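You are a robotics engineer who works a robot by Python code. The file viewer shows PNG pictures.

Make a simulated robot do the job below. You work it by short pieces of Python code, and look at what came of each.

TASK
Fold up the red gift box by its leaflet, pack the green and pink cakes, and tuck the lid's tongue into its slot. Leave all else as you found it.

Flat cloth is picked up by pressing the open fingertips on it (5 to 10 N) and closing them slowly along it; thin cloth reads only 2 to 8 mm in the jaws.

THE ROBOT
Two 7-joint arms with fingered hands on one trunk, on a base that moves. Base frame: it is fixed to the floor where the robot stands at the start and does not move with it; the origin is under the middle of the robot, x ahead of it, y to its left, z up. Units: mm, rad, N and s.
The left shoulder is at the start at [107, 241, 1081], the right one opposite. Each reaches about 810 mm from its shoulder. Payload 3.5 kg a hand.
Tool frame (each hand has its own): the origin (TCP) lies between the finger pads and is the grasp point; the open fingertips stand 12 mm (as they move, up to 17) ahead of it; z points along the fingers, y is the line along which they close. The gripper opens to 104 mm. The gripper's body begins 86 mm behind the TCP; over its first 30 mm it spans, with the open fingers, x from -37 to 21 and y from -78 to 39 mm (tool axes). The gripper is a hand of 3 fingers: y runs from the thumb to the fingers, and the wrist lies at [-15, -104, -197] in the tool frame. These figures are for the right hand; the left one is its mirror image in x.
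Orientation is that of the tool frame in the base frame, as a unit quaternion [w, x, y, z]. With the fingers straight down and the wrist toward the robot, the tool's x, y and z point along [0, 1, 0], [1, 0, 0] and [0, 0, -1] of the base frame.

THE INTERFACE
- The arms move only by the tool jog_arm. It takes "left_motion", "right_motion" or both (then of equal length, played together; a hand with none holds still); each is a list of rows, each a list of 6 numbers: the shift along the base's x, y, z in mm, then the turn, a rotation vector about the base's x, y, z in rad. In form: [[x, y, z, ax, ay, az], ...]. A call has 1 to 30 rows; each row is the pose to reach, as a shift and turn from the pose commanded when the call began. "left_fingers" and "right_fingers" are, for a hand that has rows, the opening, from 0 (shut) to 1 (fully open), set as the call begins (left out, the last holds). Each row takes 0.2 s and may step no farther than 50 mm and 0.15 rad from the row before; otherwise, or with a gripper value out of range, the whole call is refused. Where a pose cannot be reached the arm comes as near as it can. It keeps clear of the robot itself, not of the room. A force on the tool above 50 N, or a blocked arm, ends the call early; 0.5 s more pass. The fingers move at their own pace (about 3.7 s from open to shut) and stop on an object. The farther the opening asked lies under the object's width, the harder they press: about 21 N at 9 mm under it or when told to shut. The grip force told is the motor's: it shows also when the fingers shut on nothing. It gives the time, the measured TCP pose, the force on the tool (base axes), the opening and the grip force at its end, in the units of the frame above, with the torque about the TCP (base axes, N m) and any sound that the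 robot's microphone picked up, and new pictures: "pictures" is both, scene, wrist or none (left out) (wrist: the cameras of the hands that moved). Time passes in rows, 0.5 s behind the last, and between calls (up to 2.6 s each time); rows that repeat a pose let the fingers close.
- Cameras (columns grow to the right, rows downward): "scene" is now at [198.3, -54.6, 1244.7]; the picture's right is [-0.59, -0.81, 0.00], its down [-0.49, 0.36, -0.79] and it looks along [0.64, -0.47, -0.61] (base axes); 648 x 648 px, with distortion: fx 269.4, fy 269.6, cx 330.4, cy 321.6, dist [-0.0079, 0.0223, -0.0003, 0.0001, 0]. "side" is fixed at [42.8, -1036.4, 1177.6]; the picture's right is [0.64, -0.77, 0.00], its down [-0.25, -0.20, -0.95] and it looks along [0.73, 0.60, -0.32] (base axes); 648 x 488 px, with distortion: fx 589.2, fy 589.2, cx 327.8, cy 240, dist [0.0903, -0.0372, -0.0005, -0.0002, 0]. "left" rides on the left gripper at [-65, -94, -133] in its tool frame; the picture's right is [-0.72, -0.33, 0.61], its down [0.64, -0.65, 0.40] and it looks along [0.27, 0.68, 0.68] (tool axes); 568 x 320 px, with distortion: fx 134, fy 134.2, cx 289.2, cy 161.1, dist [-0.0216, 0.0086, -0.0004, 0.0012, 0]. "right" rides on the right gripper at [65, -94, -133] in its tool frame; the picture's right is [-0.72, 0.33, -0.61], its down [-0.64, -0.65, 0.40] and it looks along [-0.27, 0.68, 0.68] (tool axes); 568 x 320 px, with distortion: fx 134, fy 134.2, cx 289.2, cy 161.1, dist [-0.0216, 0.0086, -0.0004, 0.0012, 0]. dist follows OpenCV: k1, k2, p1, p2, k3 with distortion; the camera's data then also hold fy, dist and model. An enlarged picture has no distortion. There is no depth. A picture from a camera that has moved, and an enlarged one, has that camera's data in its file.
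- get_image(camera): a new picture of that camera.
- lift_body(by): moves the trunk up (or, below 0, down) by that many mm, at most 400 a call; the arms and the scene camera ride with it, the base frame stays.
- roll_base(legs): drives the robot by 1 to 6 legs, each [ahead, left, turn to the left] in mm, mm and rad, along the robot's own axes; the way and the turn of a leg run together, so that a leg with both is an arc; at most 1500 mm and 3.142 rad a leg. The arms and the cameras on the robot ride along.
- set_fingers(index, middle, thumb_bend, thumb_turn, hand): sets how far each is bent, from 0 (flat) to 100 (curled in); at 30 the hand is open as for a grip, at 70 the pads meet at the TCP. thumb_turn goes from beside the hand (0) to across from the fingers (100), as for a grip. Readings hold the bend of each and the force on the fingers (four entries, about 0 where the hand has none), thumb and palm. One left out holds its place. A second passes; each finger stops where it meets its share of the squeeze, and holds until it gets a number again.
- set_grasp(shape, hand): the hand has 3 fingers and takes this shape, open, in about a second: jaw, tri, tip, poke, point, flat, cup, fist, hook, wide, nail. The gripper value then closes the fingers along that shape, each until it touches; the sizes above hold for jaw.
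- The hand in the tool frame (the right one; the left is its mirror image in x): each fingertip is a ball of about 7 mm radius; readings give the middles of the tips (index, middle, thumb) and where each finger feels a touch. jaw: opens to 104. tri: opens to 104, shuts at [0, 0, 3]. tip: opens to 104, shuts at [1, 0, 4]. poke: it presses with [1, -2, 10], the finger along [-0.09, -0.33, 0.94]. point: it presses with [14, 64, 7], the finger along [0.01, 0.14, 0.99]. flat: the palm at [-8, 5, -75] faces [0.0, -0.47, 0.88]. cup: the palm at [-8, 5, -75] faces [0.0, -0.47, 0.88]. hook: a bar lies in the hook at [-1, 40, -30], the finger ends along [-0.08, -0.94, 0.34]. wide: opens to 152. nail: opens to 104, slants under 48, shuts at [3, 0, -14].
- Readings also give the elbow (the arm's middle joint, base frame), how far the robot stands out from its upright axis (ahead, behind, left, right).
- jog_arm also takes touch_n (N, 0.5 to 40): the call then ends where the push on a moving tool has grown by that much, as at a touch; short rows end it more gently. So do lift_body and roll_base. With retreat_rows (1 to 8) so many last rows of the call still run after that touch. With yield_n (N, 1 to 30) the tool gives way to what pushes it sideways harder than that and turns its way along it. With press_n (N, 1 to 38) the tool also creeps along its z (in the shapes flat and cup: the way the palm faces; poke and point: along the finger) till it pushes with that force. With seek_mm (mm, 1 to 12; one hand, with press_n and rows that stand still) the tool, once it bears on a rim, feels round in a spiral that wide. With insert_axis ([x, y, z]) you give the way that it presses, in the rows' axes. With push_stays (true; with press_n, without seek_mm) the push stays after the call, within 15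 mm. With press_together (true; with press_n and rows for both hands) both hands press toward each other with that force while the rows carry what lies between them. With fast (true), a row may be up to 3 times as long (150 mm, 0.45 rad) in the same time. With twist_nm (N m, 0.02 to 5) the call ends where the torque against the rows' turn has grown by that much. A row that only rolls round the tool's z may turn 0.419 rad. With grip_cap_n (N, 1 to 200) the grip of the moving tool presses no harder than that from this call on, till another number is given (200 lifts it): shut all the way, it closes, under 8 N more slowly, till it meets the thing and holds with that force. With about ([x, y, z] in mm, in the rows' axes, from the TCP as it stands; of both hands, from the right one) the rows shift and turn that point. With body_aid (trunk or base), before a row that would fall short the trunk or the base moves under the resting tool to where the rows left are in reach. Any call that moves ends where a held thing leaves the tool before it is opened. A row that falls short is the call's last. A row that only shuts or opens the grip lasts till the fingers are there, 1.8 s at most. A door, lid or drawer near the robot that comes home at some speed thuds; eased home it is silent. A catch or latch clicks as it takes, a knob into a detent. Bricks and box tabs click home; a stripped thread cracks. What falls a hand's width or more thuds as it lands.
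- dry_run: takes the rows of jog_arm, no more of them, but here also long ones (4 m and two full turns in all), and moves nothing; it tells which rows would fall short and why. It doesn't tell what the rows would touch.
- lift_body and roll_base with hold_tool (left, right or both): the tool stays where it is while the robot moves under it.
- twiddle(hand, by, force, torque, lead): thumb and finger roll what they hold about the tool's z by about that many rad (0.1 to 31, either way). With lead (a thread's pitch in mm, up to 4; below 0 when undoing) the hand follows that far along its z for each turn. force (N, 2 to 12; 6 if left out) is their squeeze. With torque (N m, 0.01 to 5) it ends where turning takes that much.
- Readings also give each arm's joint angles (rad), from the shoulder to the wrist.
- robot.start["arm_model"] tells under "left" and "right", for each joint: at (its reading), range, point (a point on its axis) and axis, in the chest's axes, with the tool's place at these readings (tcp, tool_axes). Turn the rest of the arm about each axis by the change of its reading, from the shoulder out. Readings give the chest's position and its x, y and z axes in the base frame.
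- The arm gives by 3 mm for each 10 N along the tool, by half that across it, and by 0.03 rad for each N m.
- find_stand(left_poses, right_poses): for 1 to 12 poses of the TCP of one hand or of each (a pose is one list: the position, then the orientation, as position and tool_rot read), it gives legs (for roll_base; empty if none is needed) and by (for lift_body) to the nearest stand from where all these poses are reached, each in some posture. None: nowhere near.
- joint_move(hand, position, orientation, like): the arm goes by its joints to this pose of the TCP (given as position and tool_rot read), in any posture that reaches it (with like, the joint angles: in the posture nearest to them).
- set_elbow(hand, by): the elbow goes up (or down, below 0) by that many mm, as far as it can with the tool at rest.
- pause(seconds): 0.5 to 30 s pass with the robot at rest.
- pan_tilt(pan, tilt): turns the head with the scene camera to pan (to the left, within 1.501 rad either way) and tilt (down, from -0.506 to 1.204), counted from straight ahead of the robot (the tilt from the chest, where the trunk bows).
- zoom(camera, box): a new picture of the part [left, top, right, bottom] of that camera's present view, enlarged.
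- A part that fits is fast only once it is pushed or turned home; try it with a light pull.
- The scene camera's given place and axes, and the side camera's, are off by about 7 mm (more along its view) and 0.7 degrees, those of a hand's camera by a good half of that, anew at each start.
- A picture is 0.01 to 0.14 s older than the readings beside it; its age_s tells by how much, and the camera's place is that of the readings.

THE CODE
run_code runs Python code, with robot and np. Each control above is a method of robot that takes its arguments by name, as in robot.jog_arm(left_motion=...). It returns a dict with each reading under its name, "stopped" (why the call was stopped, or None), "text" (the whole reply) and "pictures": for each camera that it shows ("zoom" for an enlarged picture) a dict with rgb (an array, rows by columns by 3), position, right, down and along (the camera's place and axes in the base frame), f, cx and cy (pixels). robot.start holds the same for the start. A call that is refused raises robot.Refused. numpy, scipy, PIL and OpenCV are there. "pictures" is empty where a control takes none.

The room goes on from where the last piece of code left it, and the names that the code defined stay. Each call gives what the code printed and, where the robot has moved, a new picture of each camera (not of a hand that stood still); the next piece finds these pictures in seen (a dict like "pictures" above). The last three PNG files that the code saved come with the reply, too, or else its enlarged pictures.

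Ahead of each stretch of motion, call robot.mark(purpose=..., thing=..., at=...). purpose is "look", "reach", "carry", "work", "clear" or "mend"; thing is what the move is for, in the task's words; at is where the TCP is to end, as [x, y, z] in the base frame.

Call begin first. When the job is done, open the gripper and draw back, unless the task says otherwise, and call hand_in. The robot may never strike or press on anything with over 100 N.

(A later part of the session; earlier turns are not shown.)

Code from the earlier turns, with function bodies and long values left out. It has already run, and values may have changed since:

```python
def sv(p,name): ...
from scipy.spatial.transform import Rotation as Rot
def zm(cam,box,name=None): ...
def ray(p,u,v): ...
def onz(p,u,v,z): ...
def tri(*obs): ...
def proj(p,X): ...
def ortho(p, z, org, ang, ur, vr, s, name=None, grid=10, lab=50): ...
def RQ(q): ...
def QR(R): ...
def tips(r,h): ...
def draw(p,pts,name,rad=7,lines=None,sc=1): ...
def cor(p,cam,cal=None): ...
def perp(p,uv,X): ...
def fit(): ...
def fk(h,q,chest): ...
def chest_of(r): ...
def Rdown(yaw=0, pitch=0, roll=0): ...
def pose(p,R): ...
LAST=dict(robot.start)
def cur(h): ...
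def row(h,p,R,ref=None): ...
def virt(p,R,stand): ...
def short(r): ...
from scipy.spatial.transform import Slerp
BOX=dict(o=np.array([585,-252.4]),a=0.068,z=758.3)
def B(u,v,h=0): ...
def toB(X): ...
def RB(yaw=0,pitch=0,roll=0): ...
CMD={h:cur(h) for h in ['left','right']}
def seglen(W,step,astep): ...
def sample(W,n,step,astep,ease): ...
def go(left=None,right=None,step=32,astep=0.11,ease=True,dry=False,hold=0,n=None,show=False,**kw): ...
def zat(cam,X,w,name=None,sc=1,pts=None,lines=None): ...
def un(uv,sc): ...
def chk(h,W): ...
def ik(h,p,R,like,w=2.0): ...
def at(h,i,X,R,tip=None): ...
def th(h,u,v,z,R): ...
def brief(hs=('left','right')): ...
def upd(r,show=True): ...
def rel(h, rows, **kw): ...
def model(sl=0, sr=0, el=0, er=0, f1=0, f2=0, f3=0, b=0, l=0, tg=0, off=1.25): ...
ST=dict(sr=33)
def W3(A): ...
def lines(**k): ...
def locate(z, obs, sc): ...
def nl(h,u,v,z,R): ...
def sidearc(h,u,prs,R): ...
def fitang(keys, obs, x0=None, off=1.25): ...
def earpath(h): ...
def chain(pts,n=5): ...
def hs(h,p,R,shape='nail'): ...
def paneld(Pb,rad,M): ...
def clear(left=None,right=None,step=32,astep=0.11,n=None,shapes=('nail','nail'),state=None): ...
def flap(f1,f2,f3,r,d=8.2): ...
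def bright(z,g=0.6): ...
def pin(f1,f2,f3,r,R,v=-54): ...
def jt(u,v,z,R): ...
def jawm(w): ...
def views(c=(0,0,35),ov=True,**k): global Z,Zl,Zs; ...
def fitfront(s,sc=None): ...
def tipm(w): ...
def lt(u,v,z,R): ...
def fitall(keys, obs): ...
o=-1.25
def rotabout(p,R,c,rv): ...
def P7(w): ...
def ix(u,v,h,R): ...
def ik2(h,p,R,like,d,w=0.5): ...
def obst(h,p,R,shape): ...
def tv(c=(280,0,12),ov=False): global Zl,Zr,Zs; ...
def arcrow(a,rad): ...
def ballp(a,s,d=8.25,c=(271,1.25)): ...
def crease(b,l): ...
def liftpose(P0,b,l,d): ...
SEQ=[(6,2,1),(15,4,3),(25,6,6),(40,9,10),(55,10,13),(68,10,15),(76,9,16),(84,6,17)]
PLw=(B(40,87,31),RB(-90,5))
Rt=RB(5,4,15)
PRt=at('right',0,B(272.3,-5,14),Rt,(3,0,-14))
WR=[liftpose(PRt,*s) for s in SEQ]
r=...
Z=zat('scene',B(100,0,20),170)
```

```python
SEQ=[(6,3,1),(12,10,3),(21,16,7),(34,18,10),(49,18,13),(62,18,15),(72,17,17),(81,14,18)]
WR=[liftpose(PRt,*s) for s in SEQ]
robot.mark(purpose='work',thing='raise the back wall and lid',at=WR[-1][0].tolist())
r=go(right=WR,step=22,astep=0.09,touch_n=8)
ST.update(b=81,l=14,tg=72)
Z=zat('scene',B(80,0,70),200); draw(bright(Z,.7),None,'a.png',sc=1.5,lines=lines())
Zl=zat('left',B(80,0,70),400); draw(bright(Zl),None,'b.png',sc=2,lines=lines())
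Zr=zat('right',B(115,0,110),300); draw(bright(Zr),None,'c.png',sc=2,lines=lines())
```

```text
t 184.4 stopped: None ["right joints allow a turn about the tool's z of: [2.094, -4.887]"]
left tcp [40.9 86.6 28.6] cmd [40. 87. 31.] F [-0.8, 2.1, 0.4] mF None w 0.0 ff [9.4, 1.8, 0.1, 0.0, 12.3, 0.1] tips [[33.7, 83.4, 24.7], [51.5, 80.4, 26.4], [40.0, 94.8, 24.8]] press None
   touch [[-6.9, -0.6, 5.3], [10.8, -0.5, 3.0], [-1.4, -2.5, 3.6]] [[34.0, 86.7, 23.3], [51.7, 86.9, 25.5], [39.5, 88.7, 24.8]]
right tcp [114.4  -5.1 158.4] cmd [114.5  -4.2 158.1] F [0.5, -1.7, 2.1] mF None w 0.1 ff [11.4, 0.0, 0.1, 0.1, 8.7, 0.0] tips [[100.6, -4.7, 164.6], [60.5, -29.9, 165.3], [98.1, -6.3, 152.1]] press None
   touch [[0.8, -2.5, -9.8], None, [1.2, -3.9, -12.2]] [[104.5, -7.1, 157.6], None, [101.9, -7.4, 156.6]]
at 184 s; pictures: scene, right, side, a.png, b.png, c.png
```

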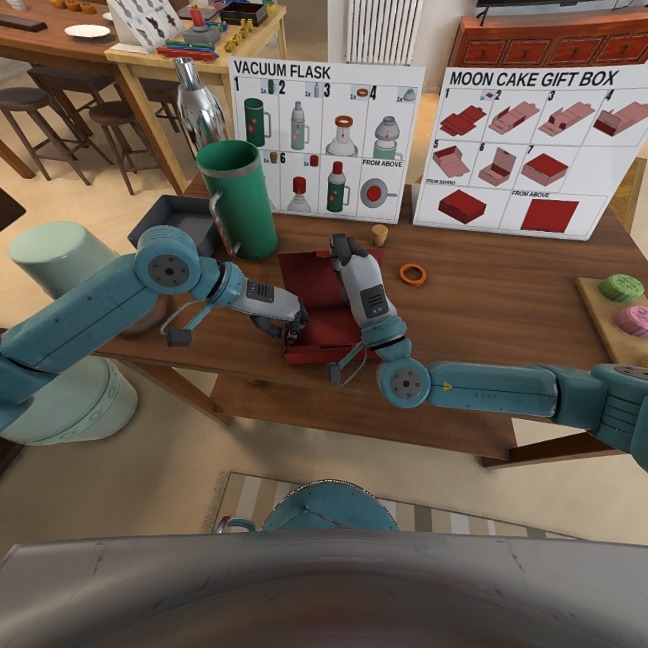

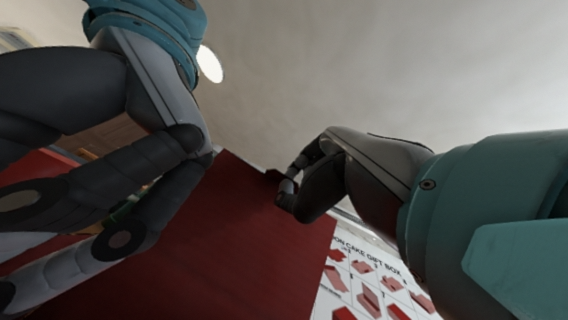

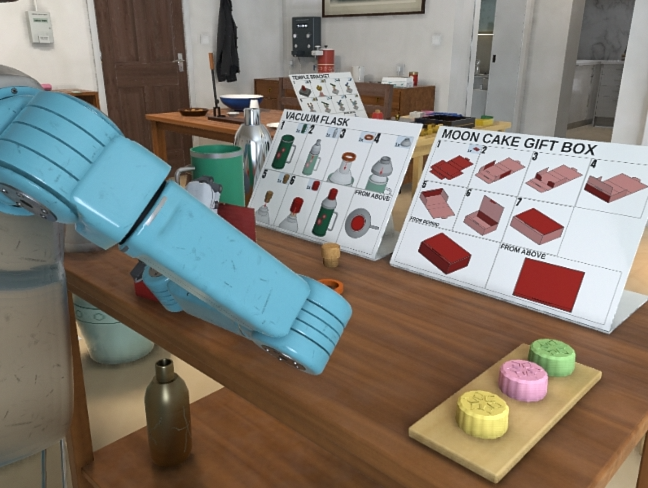

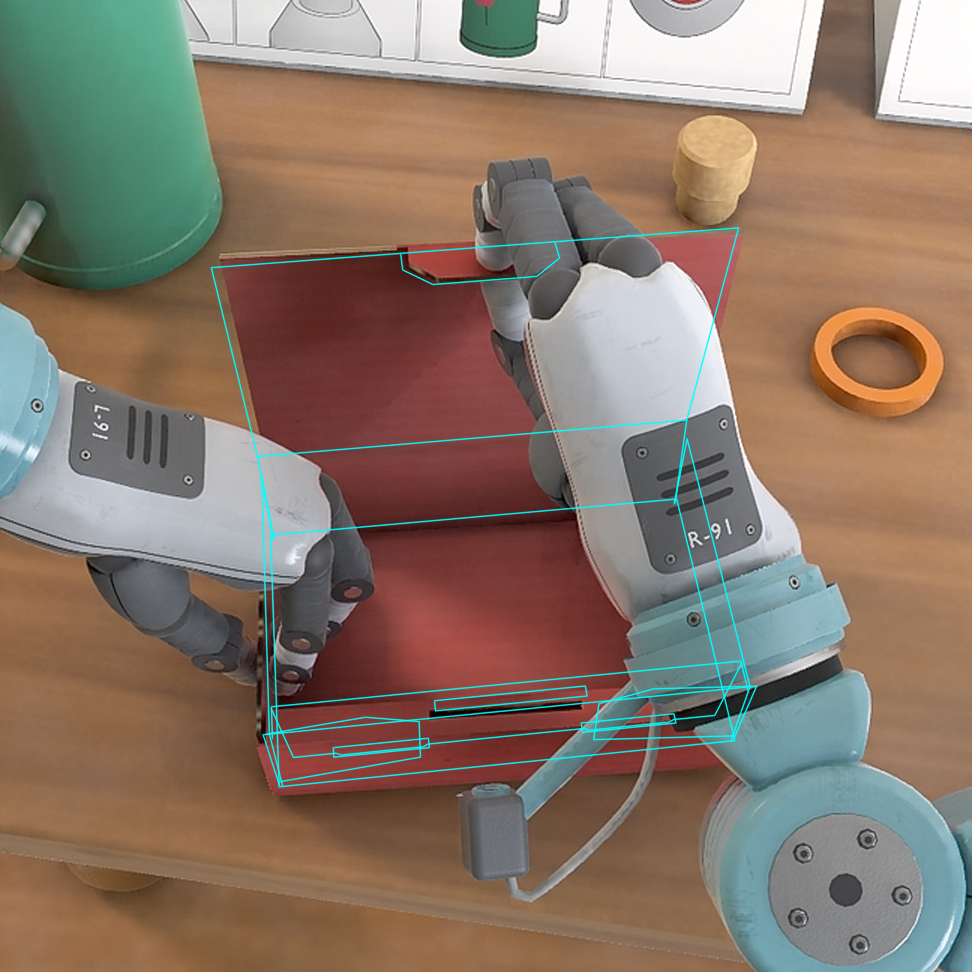

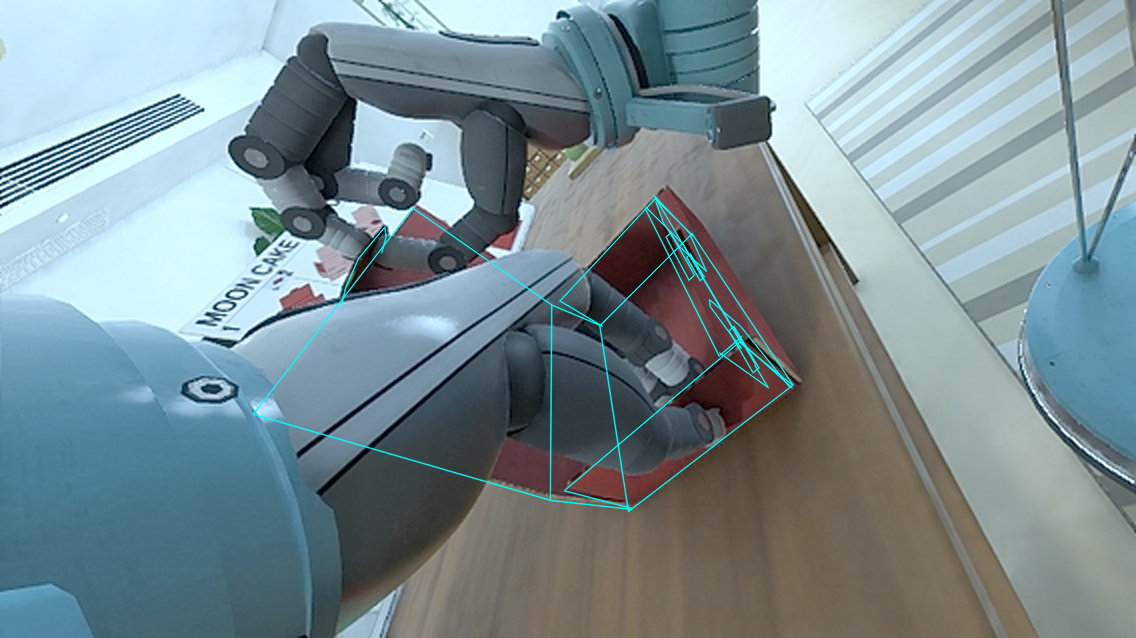

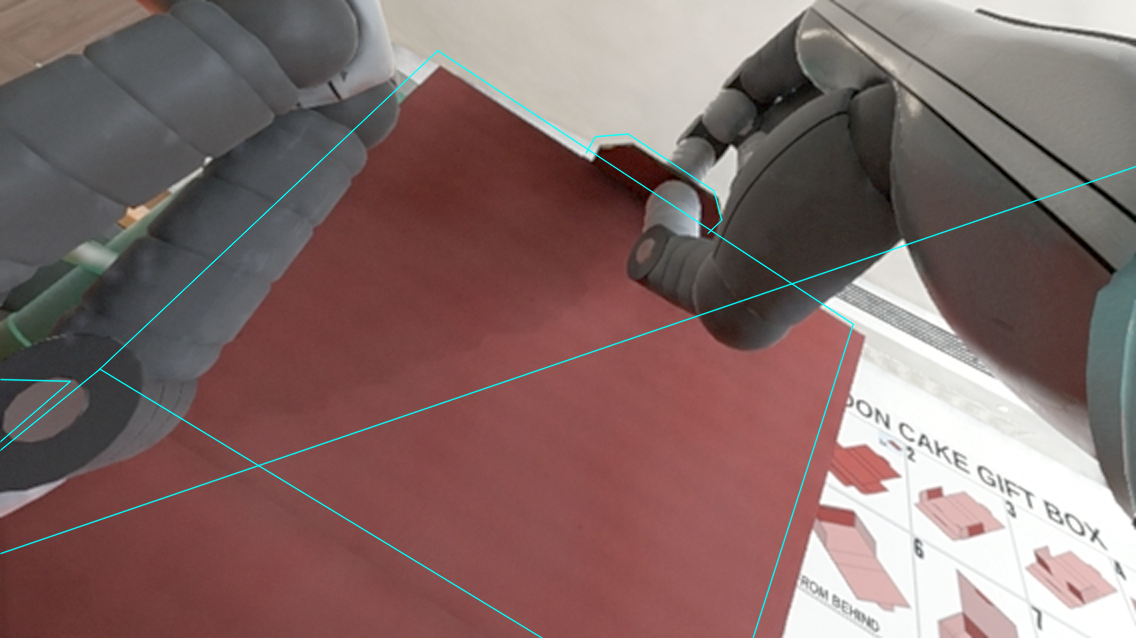

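```python
print(LAST['right_elbow'],LAST['right_joint angles'])
Zs=zat('side',[700,-813,785],190); draw(bright(Zs,.9),None,'a.png',sc=2)
Z=zat('scene',[720,-813,785],110); draw(bright(Z,.8),None,'b.png',sc=1.5)
def ring(c,r,z): return np.array([[c[0]+r*np.cos(a),c[1]+r*np.sin(a),z] for a in np.linspace(0,2*np.pi,33)])
CK={'green':(775,-820),'pink':(695.5,-813),'yellow':(615,-806)}
L=[ring(c,27.5,z) for c in CK.values() for z in (768.5,797)]
draw(bright(Zs,.9),None,'a.png',sc=2,lines=L); draw(bright(Z,.8),None,'b.png',sc=1.5,lines=L)
```

```text
[489.4, -621.9, 877.4] [0.974, 0.545, -1.515, 2.026, -1.36, -1.148, 1.819]
at 184 s; pictures: a.png, b.png
```

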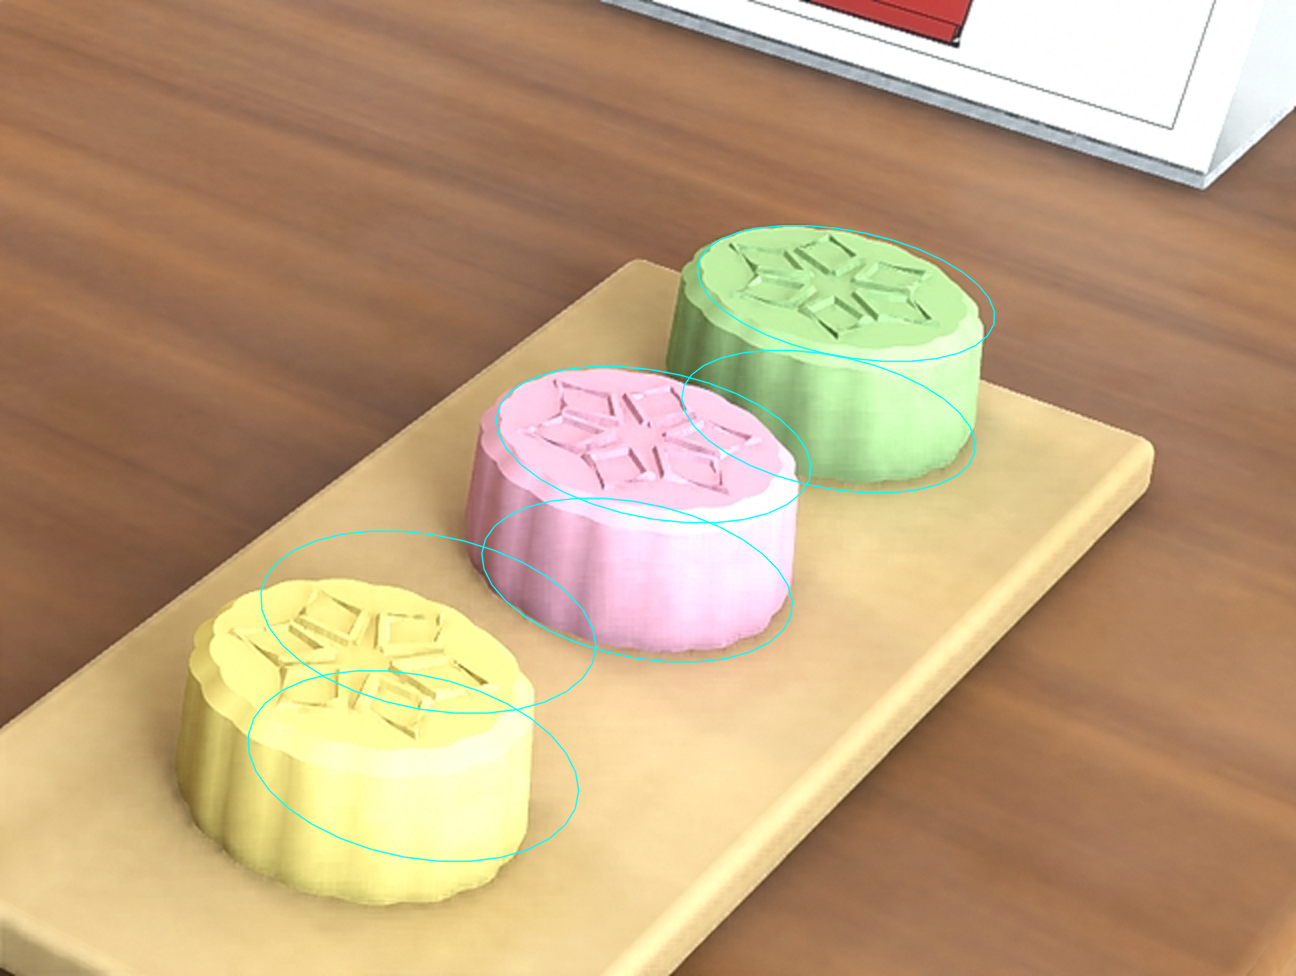

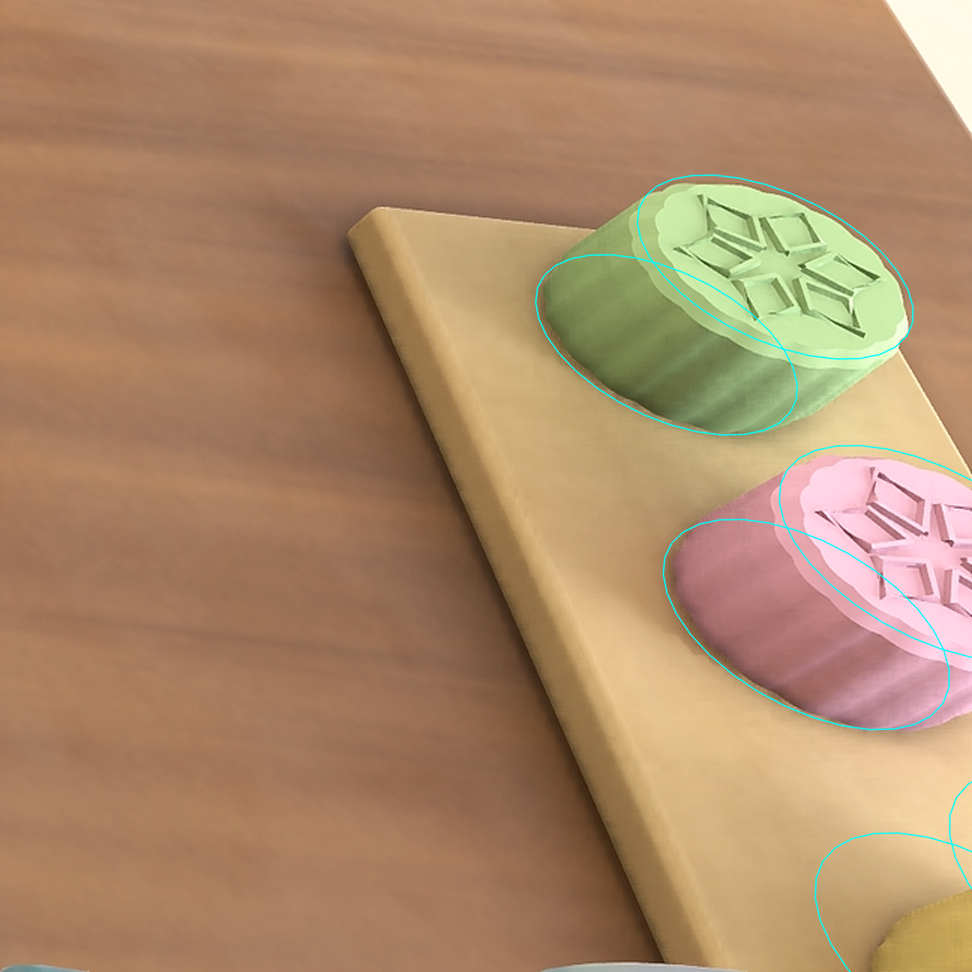

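```python
for n,a,b in (('green',(832,286),(778,264)),('pink',(644,436),(922,551))):
    X,e=tri((Zs,*un(a,2)),(Z,*un(b,1.5))); print(n,X,e); CK[n]=X[:2]
CK['yellow']=onz(Zs,*un((362,661),2),798)[:2]; print(CK)
WR=[liftpose(PRt,*s) for s in [(72,16,17),(60,16,16),(48,15,14),(40,13,12)]]
Pe=WR[-1]; back=(Pe[0]-Pe[1].apply([0,0,42])+[0,-8,6],Pe[1])
chk('right',WR+[back])
robot.mark(purpose='clear',thing='lid',at=back[0].tolist())
r=go(right=WR,step=22,astep=0.1)
if not r['stopped']: r=go(right=[Pe],n=2,right_fingers=0.25)
if not r['stopped']:
    back=(back[0],Slerp([0,1],Rot.concatenate([Pe[1],Rdown(np.radians(-65))]))(0.15))
    r=go(right=[back],n=4,right_fingers=0.5)
views(c=(100,0,50),ov=False); Zs=zat('side',B(130,0,50),190); draw(bright(Zs,.7),None,'c.png',sc=2);Z=zat('scene',B(110,0,50),200); draw(bright(Z,.7),None,'a.png',sc=1.5)
print(LAST['right_elbow'],LAST['right_joint angles'])
```

```text
green [ 773.  -818.4  798.7] [0.4, 0.4]
pink [ 695.2 -811.5  797.4] [0.3, 0.3]
{'green': array([ 773. , -818.4]), 'pink': array([ 695.2, -811.5]), 'yellow': array([ 594.8, -803.8])}
every row is in reach
t 186.3 stopped: None ["right joints allow a turn about the tool's z of: [2.269, -5.934]"]
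left tcp [41.  86.5 28.9] cmd [40. 87. 31.] F [-0.6, -0.6, 0.0] mF None w 0.0 ff [10.2, 1.6, 0.1, 0.0, 12.1, 0.1] tips [[34.6, 82.2, 26.0], [52.0, 81.3, 26.6], [40.0, 94.7, 25.1]] press None
   touch [[-7.3, -0.5, 4.1], [10.3, 0.2, 2.8], [-0.6, -2.9, 2.8]] [[33.7, 86.6, 24.8], [51.3, 86.1, 26.1], [40.4, 89.1, 25.9]]
right tcp [219.5  -2.1 121.2] cmd [219.1  -4.2 119. ] F [0.6, -0.6, 0.9] mF None w 0.1 ff [10.3, 0.1, 0.0, 0.1, 9.7, 0.0] tips [[211.9, -1.7, 134.4], [179.9, -26.7, 158.6], [202.6, -3.2, 125.7]] press None
   touch [[0.1, -2.6, -9.6], None, [0.5, -4.6, -10.6]] [[211.2, -4.7, 126.0], None, [209.0, -4.7, 125.4]]
t 188.0 stopped: None ["right joints allow a turn about the tool's z of: [2.269, -5.934]"]
left tcp [41.  86.5 28.8] cmd [40. 87. 31.] F [-1.1, -0.7, 0.6] mF [-0.08, 0.25, 0.17] w 0.0 ff [9.1, 2.9, 0.1, 0.1, 12.2, 0.0] tips [[33.3, 83.0, 24.7], [51.4, 79.9, 27.0], [40.1, 94.7, 25.0]] press None
   touch [[-6.4, -0.9, 3.6], [10.9, 1.2, 3.3], [-0.8, -1.6, 4.7]] [[34.6, 87.0, 25.1], [51.9, 85.0, 25.6], [40.2, 87.6, 24.0]]
right tcp [219.6  -2.2 121.2] cmd [219.1  -4.2 119. ] F [-0.3, 0.3, 0.9] mF [0.09, -0.2, 0.07] w 25.8 ff [0.0, 0.0, 0.0, 0.1, 0.0, 0.0] tips [[224.7, -2.1, 144.2], [186.5, -24.4, 149.6], [194.5, -5.1, 116.6]] press None
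t 189.3 stopped: None ["right joints allow a turn about the tool's z of: [1.396, -6.283]"]
left tcp [41.  86.5 28.7] cmd [40. 87. 31.] F [-0.2, -0.1, -0.2] mF None w 0.0 ff [9.8, 3.1, 0.0, 0.1, 13.0, 0.0] tips [[33.3, 83.0, 24.6], [51.4, 79.9, 26.9], [40.3, 92.5, 25.4]] press None
   touch [[-6.9, -1.0, 4.4], [11.3, 1.1, 3.3], [-1.1, -2.0, 2.9]] [[34.1, 87.0, 24.2], [52.3, 85.1, 25.5], [39.9, 88.2, 25.6]]
right tcp [189.8 -21.7 156.2] cmd [189.6 -23.1 154.2] F [-0.4, 0.1, 0.1] mF None w 51.6 ff [0.0, 0.0, 0.1, 0.1, 0.0, 0.0] tips [[208.9, -27.5, 185.1], [157.8, -37.5, 187.8], [155.7, -19.7, 144.5]] press None
[557.6, -583.5, 936.5] [1.271, 0.412, -1.276, 2.046, -0.124, -1.41, 1.463]
at 189 s; pictures: scene, right, side, b.png, c.png, a.png
```

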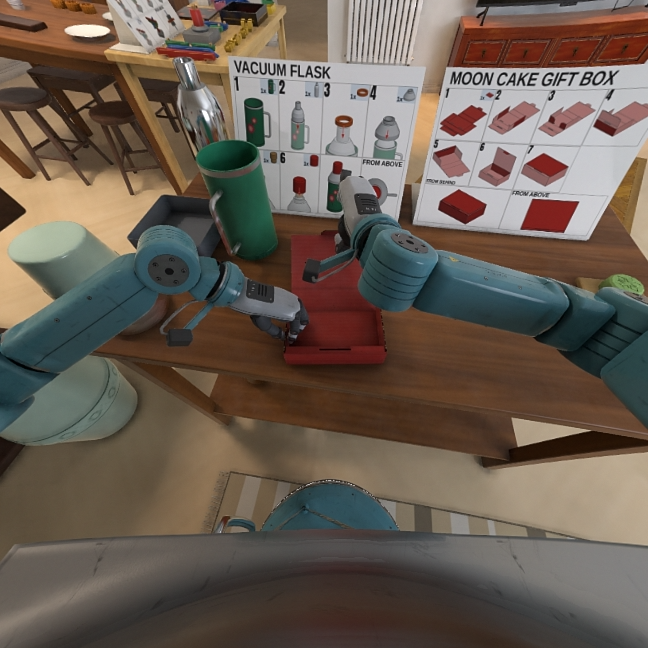

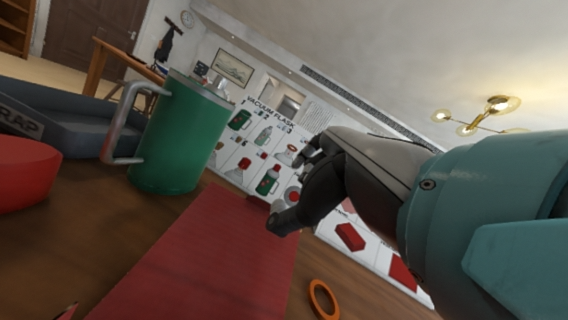

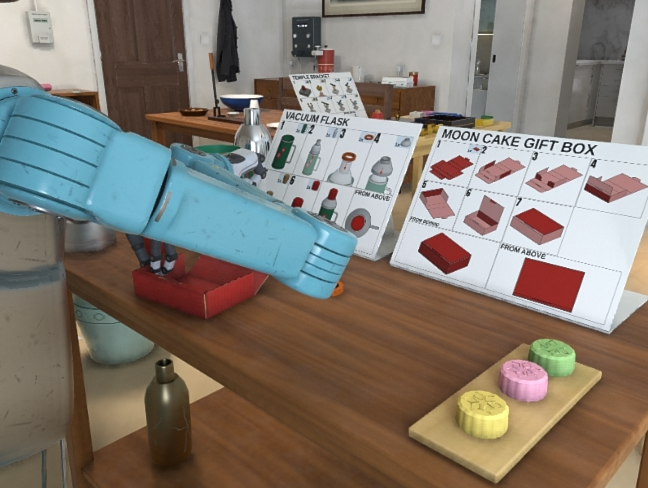

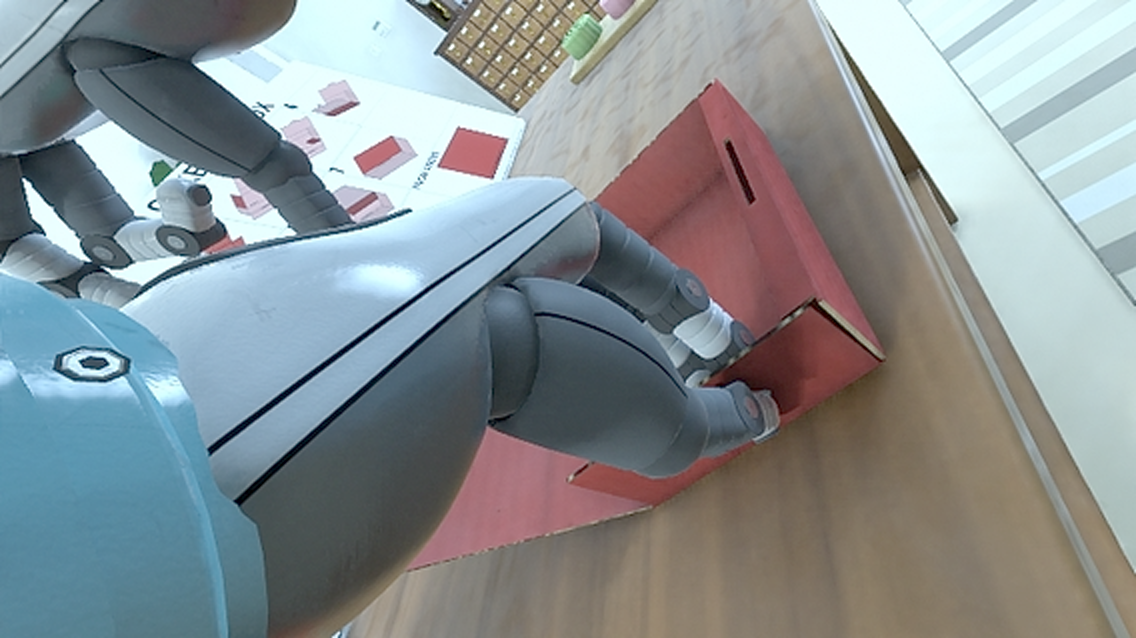

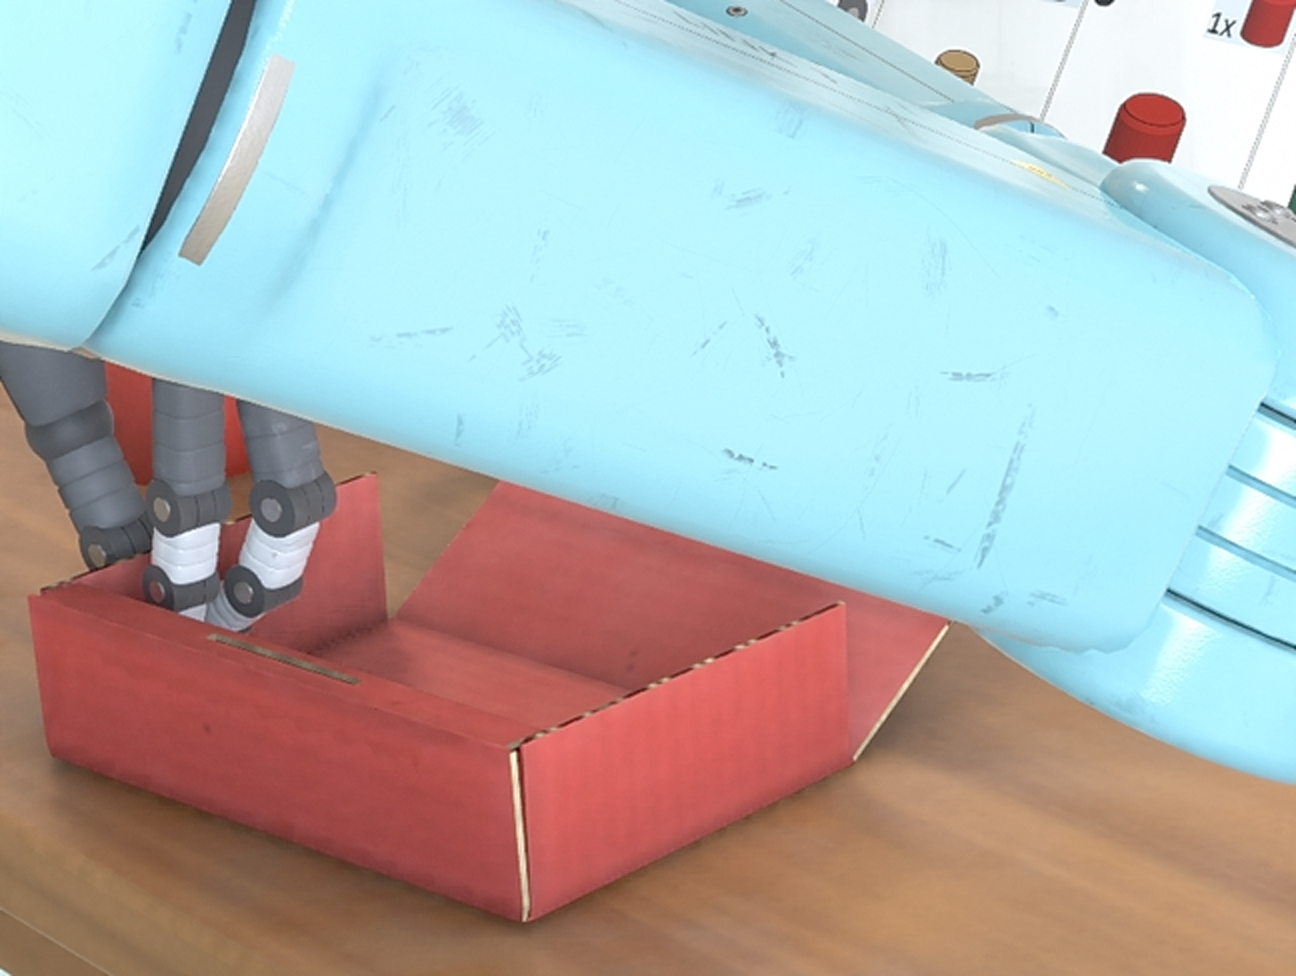

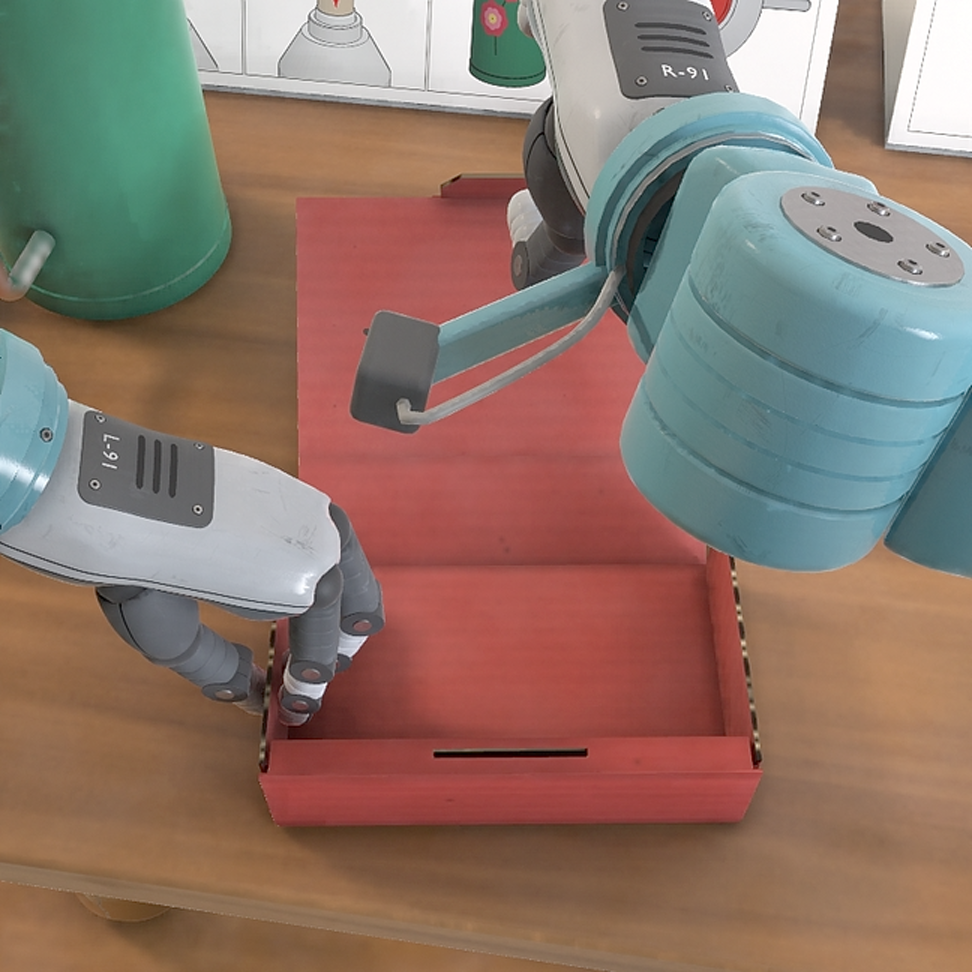

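```python
Rc=Rdown(np.radians(-60)); CT=np.array([-1.5,0,3.5])
def ckpose(c,z,R): return (np.array([c[0],c[1],z])-R.apply(CT),R)
Pg=ckpose(CK['green'],784,Rc)
robot.mark(purpose='reach',thing='green cake',at=Pg[0].tolist())
r=upd(robot.set_grasp(shape='jaw',hand='right'),False)
p0,R0=CMD['right']; SL=Slerp([0,1],Rot.concatenate([R0,Rc]))
WR=[(np.array([775,-450,925.]),SL(.35)),(np.array([774,-680,905.]),SL(.8)),(Pg[0]+[0,25,75],SL(.98)),(Pg[0]+[0,0,38],Rc)]
go(right=WR,dry=True,step=38)
r=go(right=WR,step=38,right_fingers=0.76)
Zs=zat('side',[740,-813,800],150); L=[ring(c,27.5,z) for c in CK.values() for z in (768.5,797)]; draw(bright(Zs,.9),tips(LAST,'right'),'a.png',sc=1.5,lines=L)
Zr=zat('right',[*CK['green'],800],240); draw(bright(Zr,.9),None,'b.png',sc=2,lines=L)
Z=zat('scene',B(110,0,50),200); draw(bright(Z,.7),None,'c.png',sc=1.5)
print(cur('right')[0]-WR[-1][0],LAST['right_elbow'],LAST['right_joint angles'],LAST['right_fingertips'])
```

```text
16 rows every row is in reach
t 194.0 stopped: None ["right joints allow a turn about the tool's z of: [1.222, -1.745]"]
left tcp [41.  86.5 28.8] cmd [40. 87. 31.] F [0.4, -0.4, 0.8] mF None w 0.0 ff [9.7, 3.1, 0.0, 0.0, 12.9, 0.0] tips [[33.3, 83.0, 24.7], [50.7, 78.9, 26.5], [40.3, 92.5, 25.5]] press None
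   touch [[-7.0, -0.8, 4.1], [10.8, 1.2, 3.0], [-2.4, -1.8, 2.9]] [[34.0, 86.9, 24.6], [51.8, 85.0, 25.9], [38.6, 88.0, 25.7]]
right tcp [  85.  -587.5   67.1] cmd [  81.9 -589.7   65.5] F [1.2, -0.3, -0.2] mF None w 82.3 ff [0.0, 0.0, 0.0, 0.1, 0.0, 0.0] tips [[106.5, -629.5, 63.0], [90.8, -636.0, 62.9], [69.4, -543.7, 63.1]] press None
[2.7 2.7 1.6] [435.2, -768.9, 1010.8] [1.131, 1.192, -0.82, 1.443, 0.707, -1.442, 1.288] [[6.2, 46.7, 4.1], [-10.7, 47.6, 4.2], [-0.1, -46.6, 4.0]]
at 194 s; pictures: scene, right, side, a.png, b.png, c.png
```

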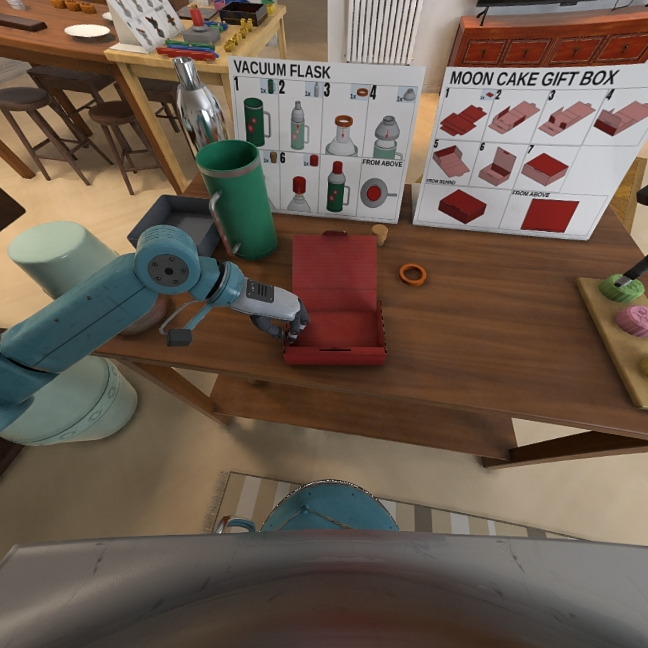

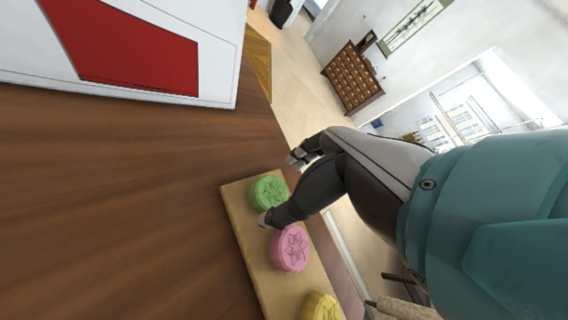

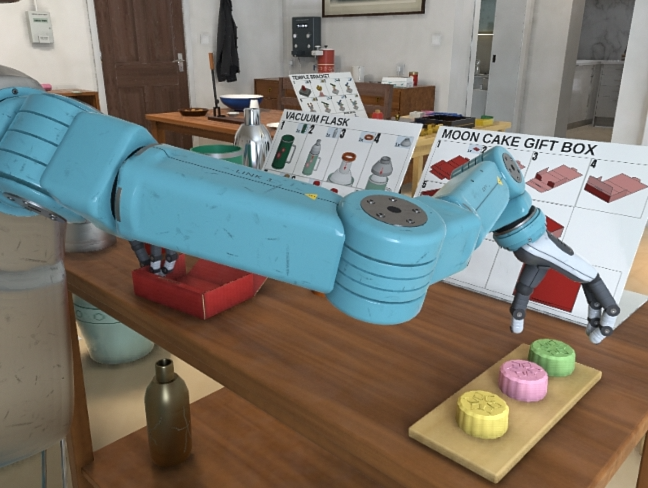

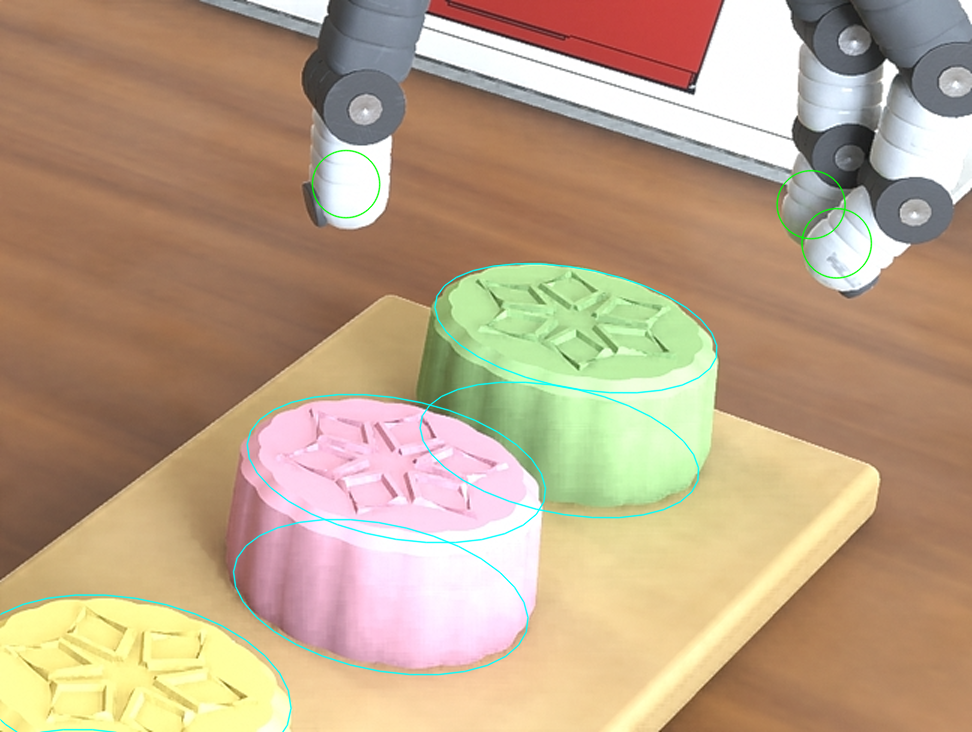

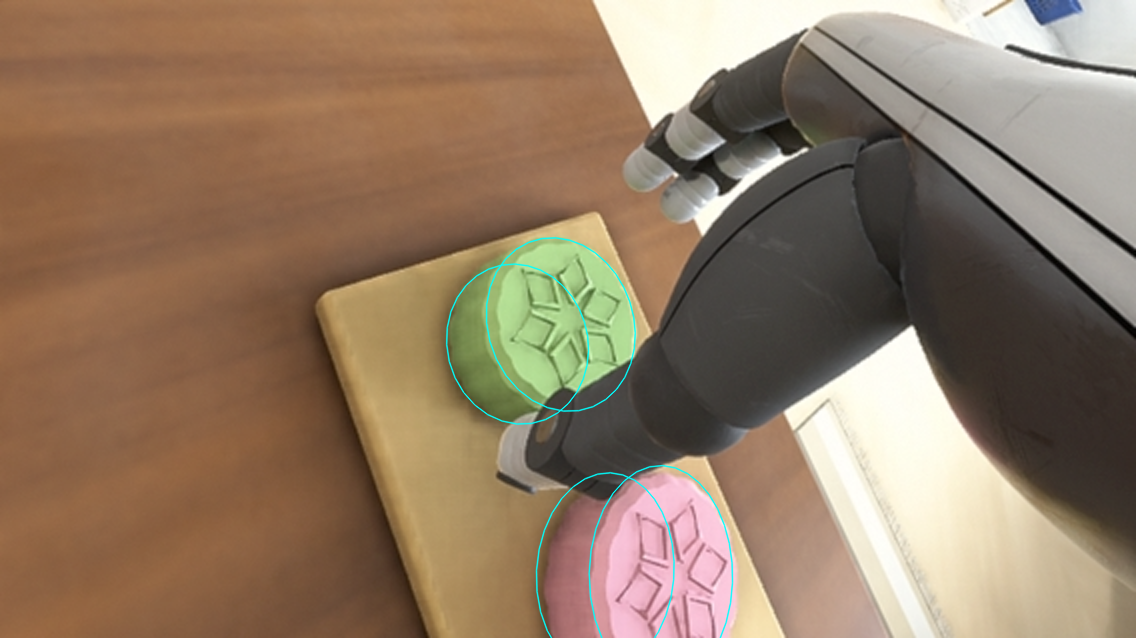

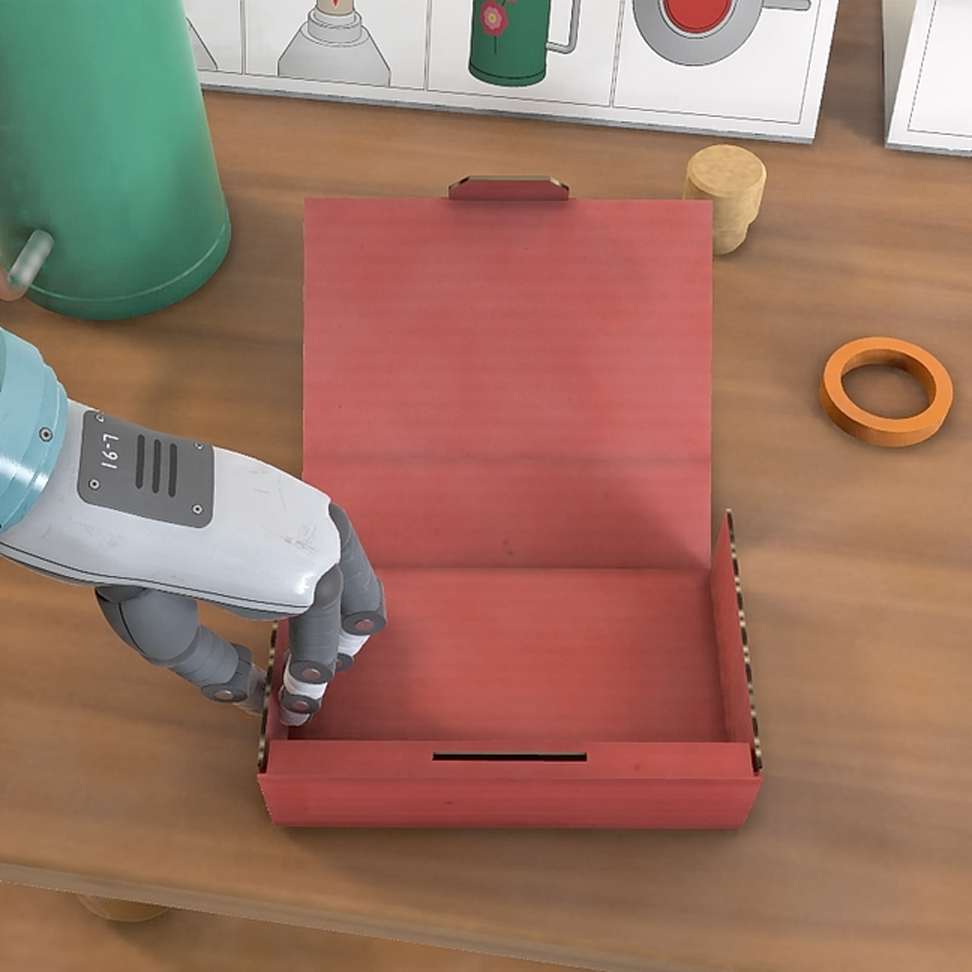

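```python
ST.update(b=28,l=2,tg=85)
fitall(['b','l','tg'],[(Z,1.5,'front',1,(257,775),o),(Z,1.5,'front',0,(274,826),o),(Z,1.5,'front',2,(763,778),o),(Z,1.5,'front',3,(739,829),o),(Z,1.5,'sideR',2,(729,509),0),(Z,1.5,'lid',2,(713,201),1.25),(Z,1.5,'lid',1,(304,198),1.25),(Z,1.5,'floor',2,(711,571),1.25),(Z,1.5,'lid',3,(711,459),1.25),(Z,1.5,'tongue',2,(468,180),1.25),(Z,1.5,'tongue',3,(550,181),1.25)])
Pg=ckpose(CK['green']-[1.5,1.5],784,Rc)
r=go(right=[Pg],n=5,right_fingers=0.7)
if not r['stopped']: r=go(right=[Pg],n=6,right_fingers=0.3,grip_cap_n=7)
print(LAST['right_fingertips'],LAST['right_grasp_force'])
Zs=zat('side',[740,-813,800],150); draw(bright(Zs,.9),None,'a.png',sc=1.5)
```

```text
{'o': array([ 572.8, -249.7]), 'a': np.float64(0.06902986469853081), 'z': 760.0} {'sr': 90.8, 'sl': 90.9, 'el': 95, 'er': 95, 'f1': 87.9, 'f2': 92, 'f3': 89, 'tg': 83.3, 'b': 32.1, 'l': -1.0} [0.5 0.2 0.4 0.3 0.7 0.5 0.3 0.9 0.2 0.3 0.2]
t 195.3 stopped: None ["right joints allow a turn about the tool's z of: [1.047, -1.745]"]
left tcp [42.6 86.3 28.8] cmd [41.5 86.8 31. ] F [-0.1, 0.5, -0.2] mF None w 0.0 ff [9.8, 2.9, 0.0, 0.1, 12.8, 0.1] tips [[35.3, 82.0, 24.7], [53.1, 80.0, 26.5], [39.4, 92.9, 24.7]] press None
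   touch [[-7.3, -1.2, 4.4], [10.7, 1.2, 3.4], [-1.8, -1.7, 3.3]] [[35.2, 86.3, 24.3], [53.4, 86.1, 25.5], [40.6, 87.5, 25.4]]
right tcp [ 161.1 -580.5   28.2] cmd [ 160.3 -581.9   27.5] F [-0.1, -0.8, 0.1] mF None w 72.9 ff [0.0, 0.0, 0.0, 0.0, 0.0, 0.1] tips [[185.7, -618.0, 24.1], [170.4, -625.3, 24.5], [141.9, -541.5, 26.4]] press None
t 197.5 stopped: None ["right joints allow a turn about the tool's z of: [1.047, -1.745]"]
left tcp [42.6 86.3 28.8] cmd [41.5 86.8 31. ] F [0.1, -0.4, 1.0] mF [-0.07, -0.18, 0.07] w 0.0 ff [9.8, 3.0, 0.0, 0.0, 12.8, 0.0] tips [[35.3, 82.0, 24.7], [53.1, 80.0, 26.5], [39.4, 92.9, 24.7]] press None
   touch [[-6.9, -1.5, 3.4], [11.1, 0.6, 2.7], [-1.3, -1.3, 2.9]] [[35.6, 86.7, 25.3], [53.7, 86.8, 26.2], [41.1, 87.2, 25.8]]
right tcp [ 160.4 -579.7   29.7] cmd [ 160.3 -581.9   27.5] F [0.6, 0.2, 0.2] mF [0.02, 0.12, -0.09] w 44.1 ff [3.1, 1.8, 0.0, 0.0, 5.2, 0.0] tips [[178.8, -603.2, 25.7], [163.9, -610.8, 25.6], [147.0, -553.4, 26.5]] press None
   touch [[3.8, 24.9, 4.5], [-8.8, 23.9, 4.3], [0.1, -24.7, 2.9]] [[174.8, -600.4, 25.3], [163.0, -605.0, 25.4], [149.6, -557.5, 26.7]]
[[6.2, 29.2, 4.1], [-10.6, 29.4, 4.2], [-0.4, -29.5, 3.1]] 6.5
at 197 s; pictures: scene, right, side, a.png
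```

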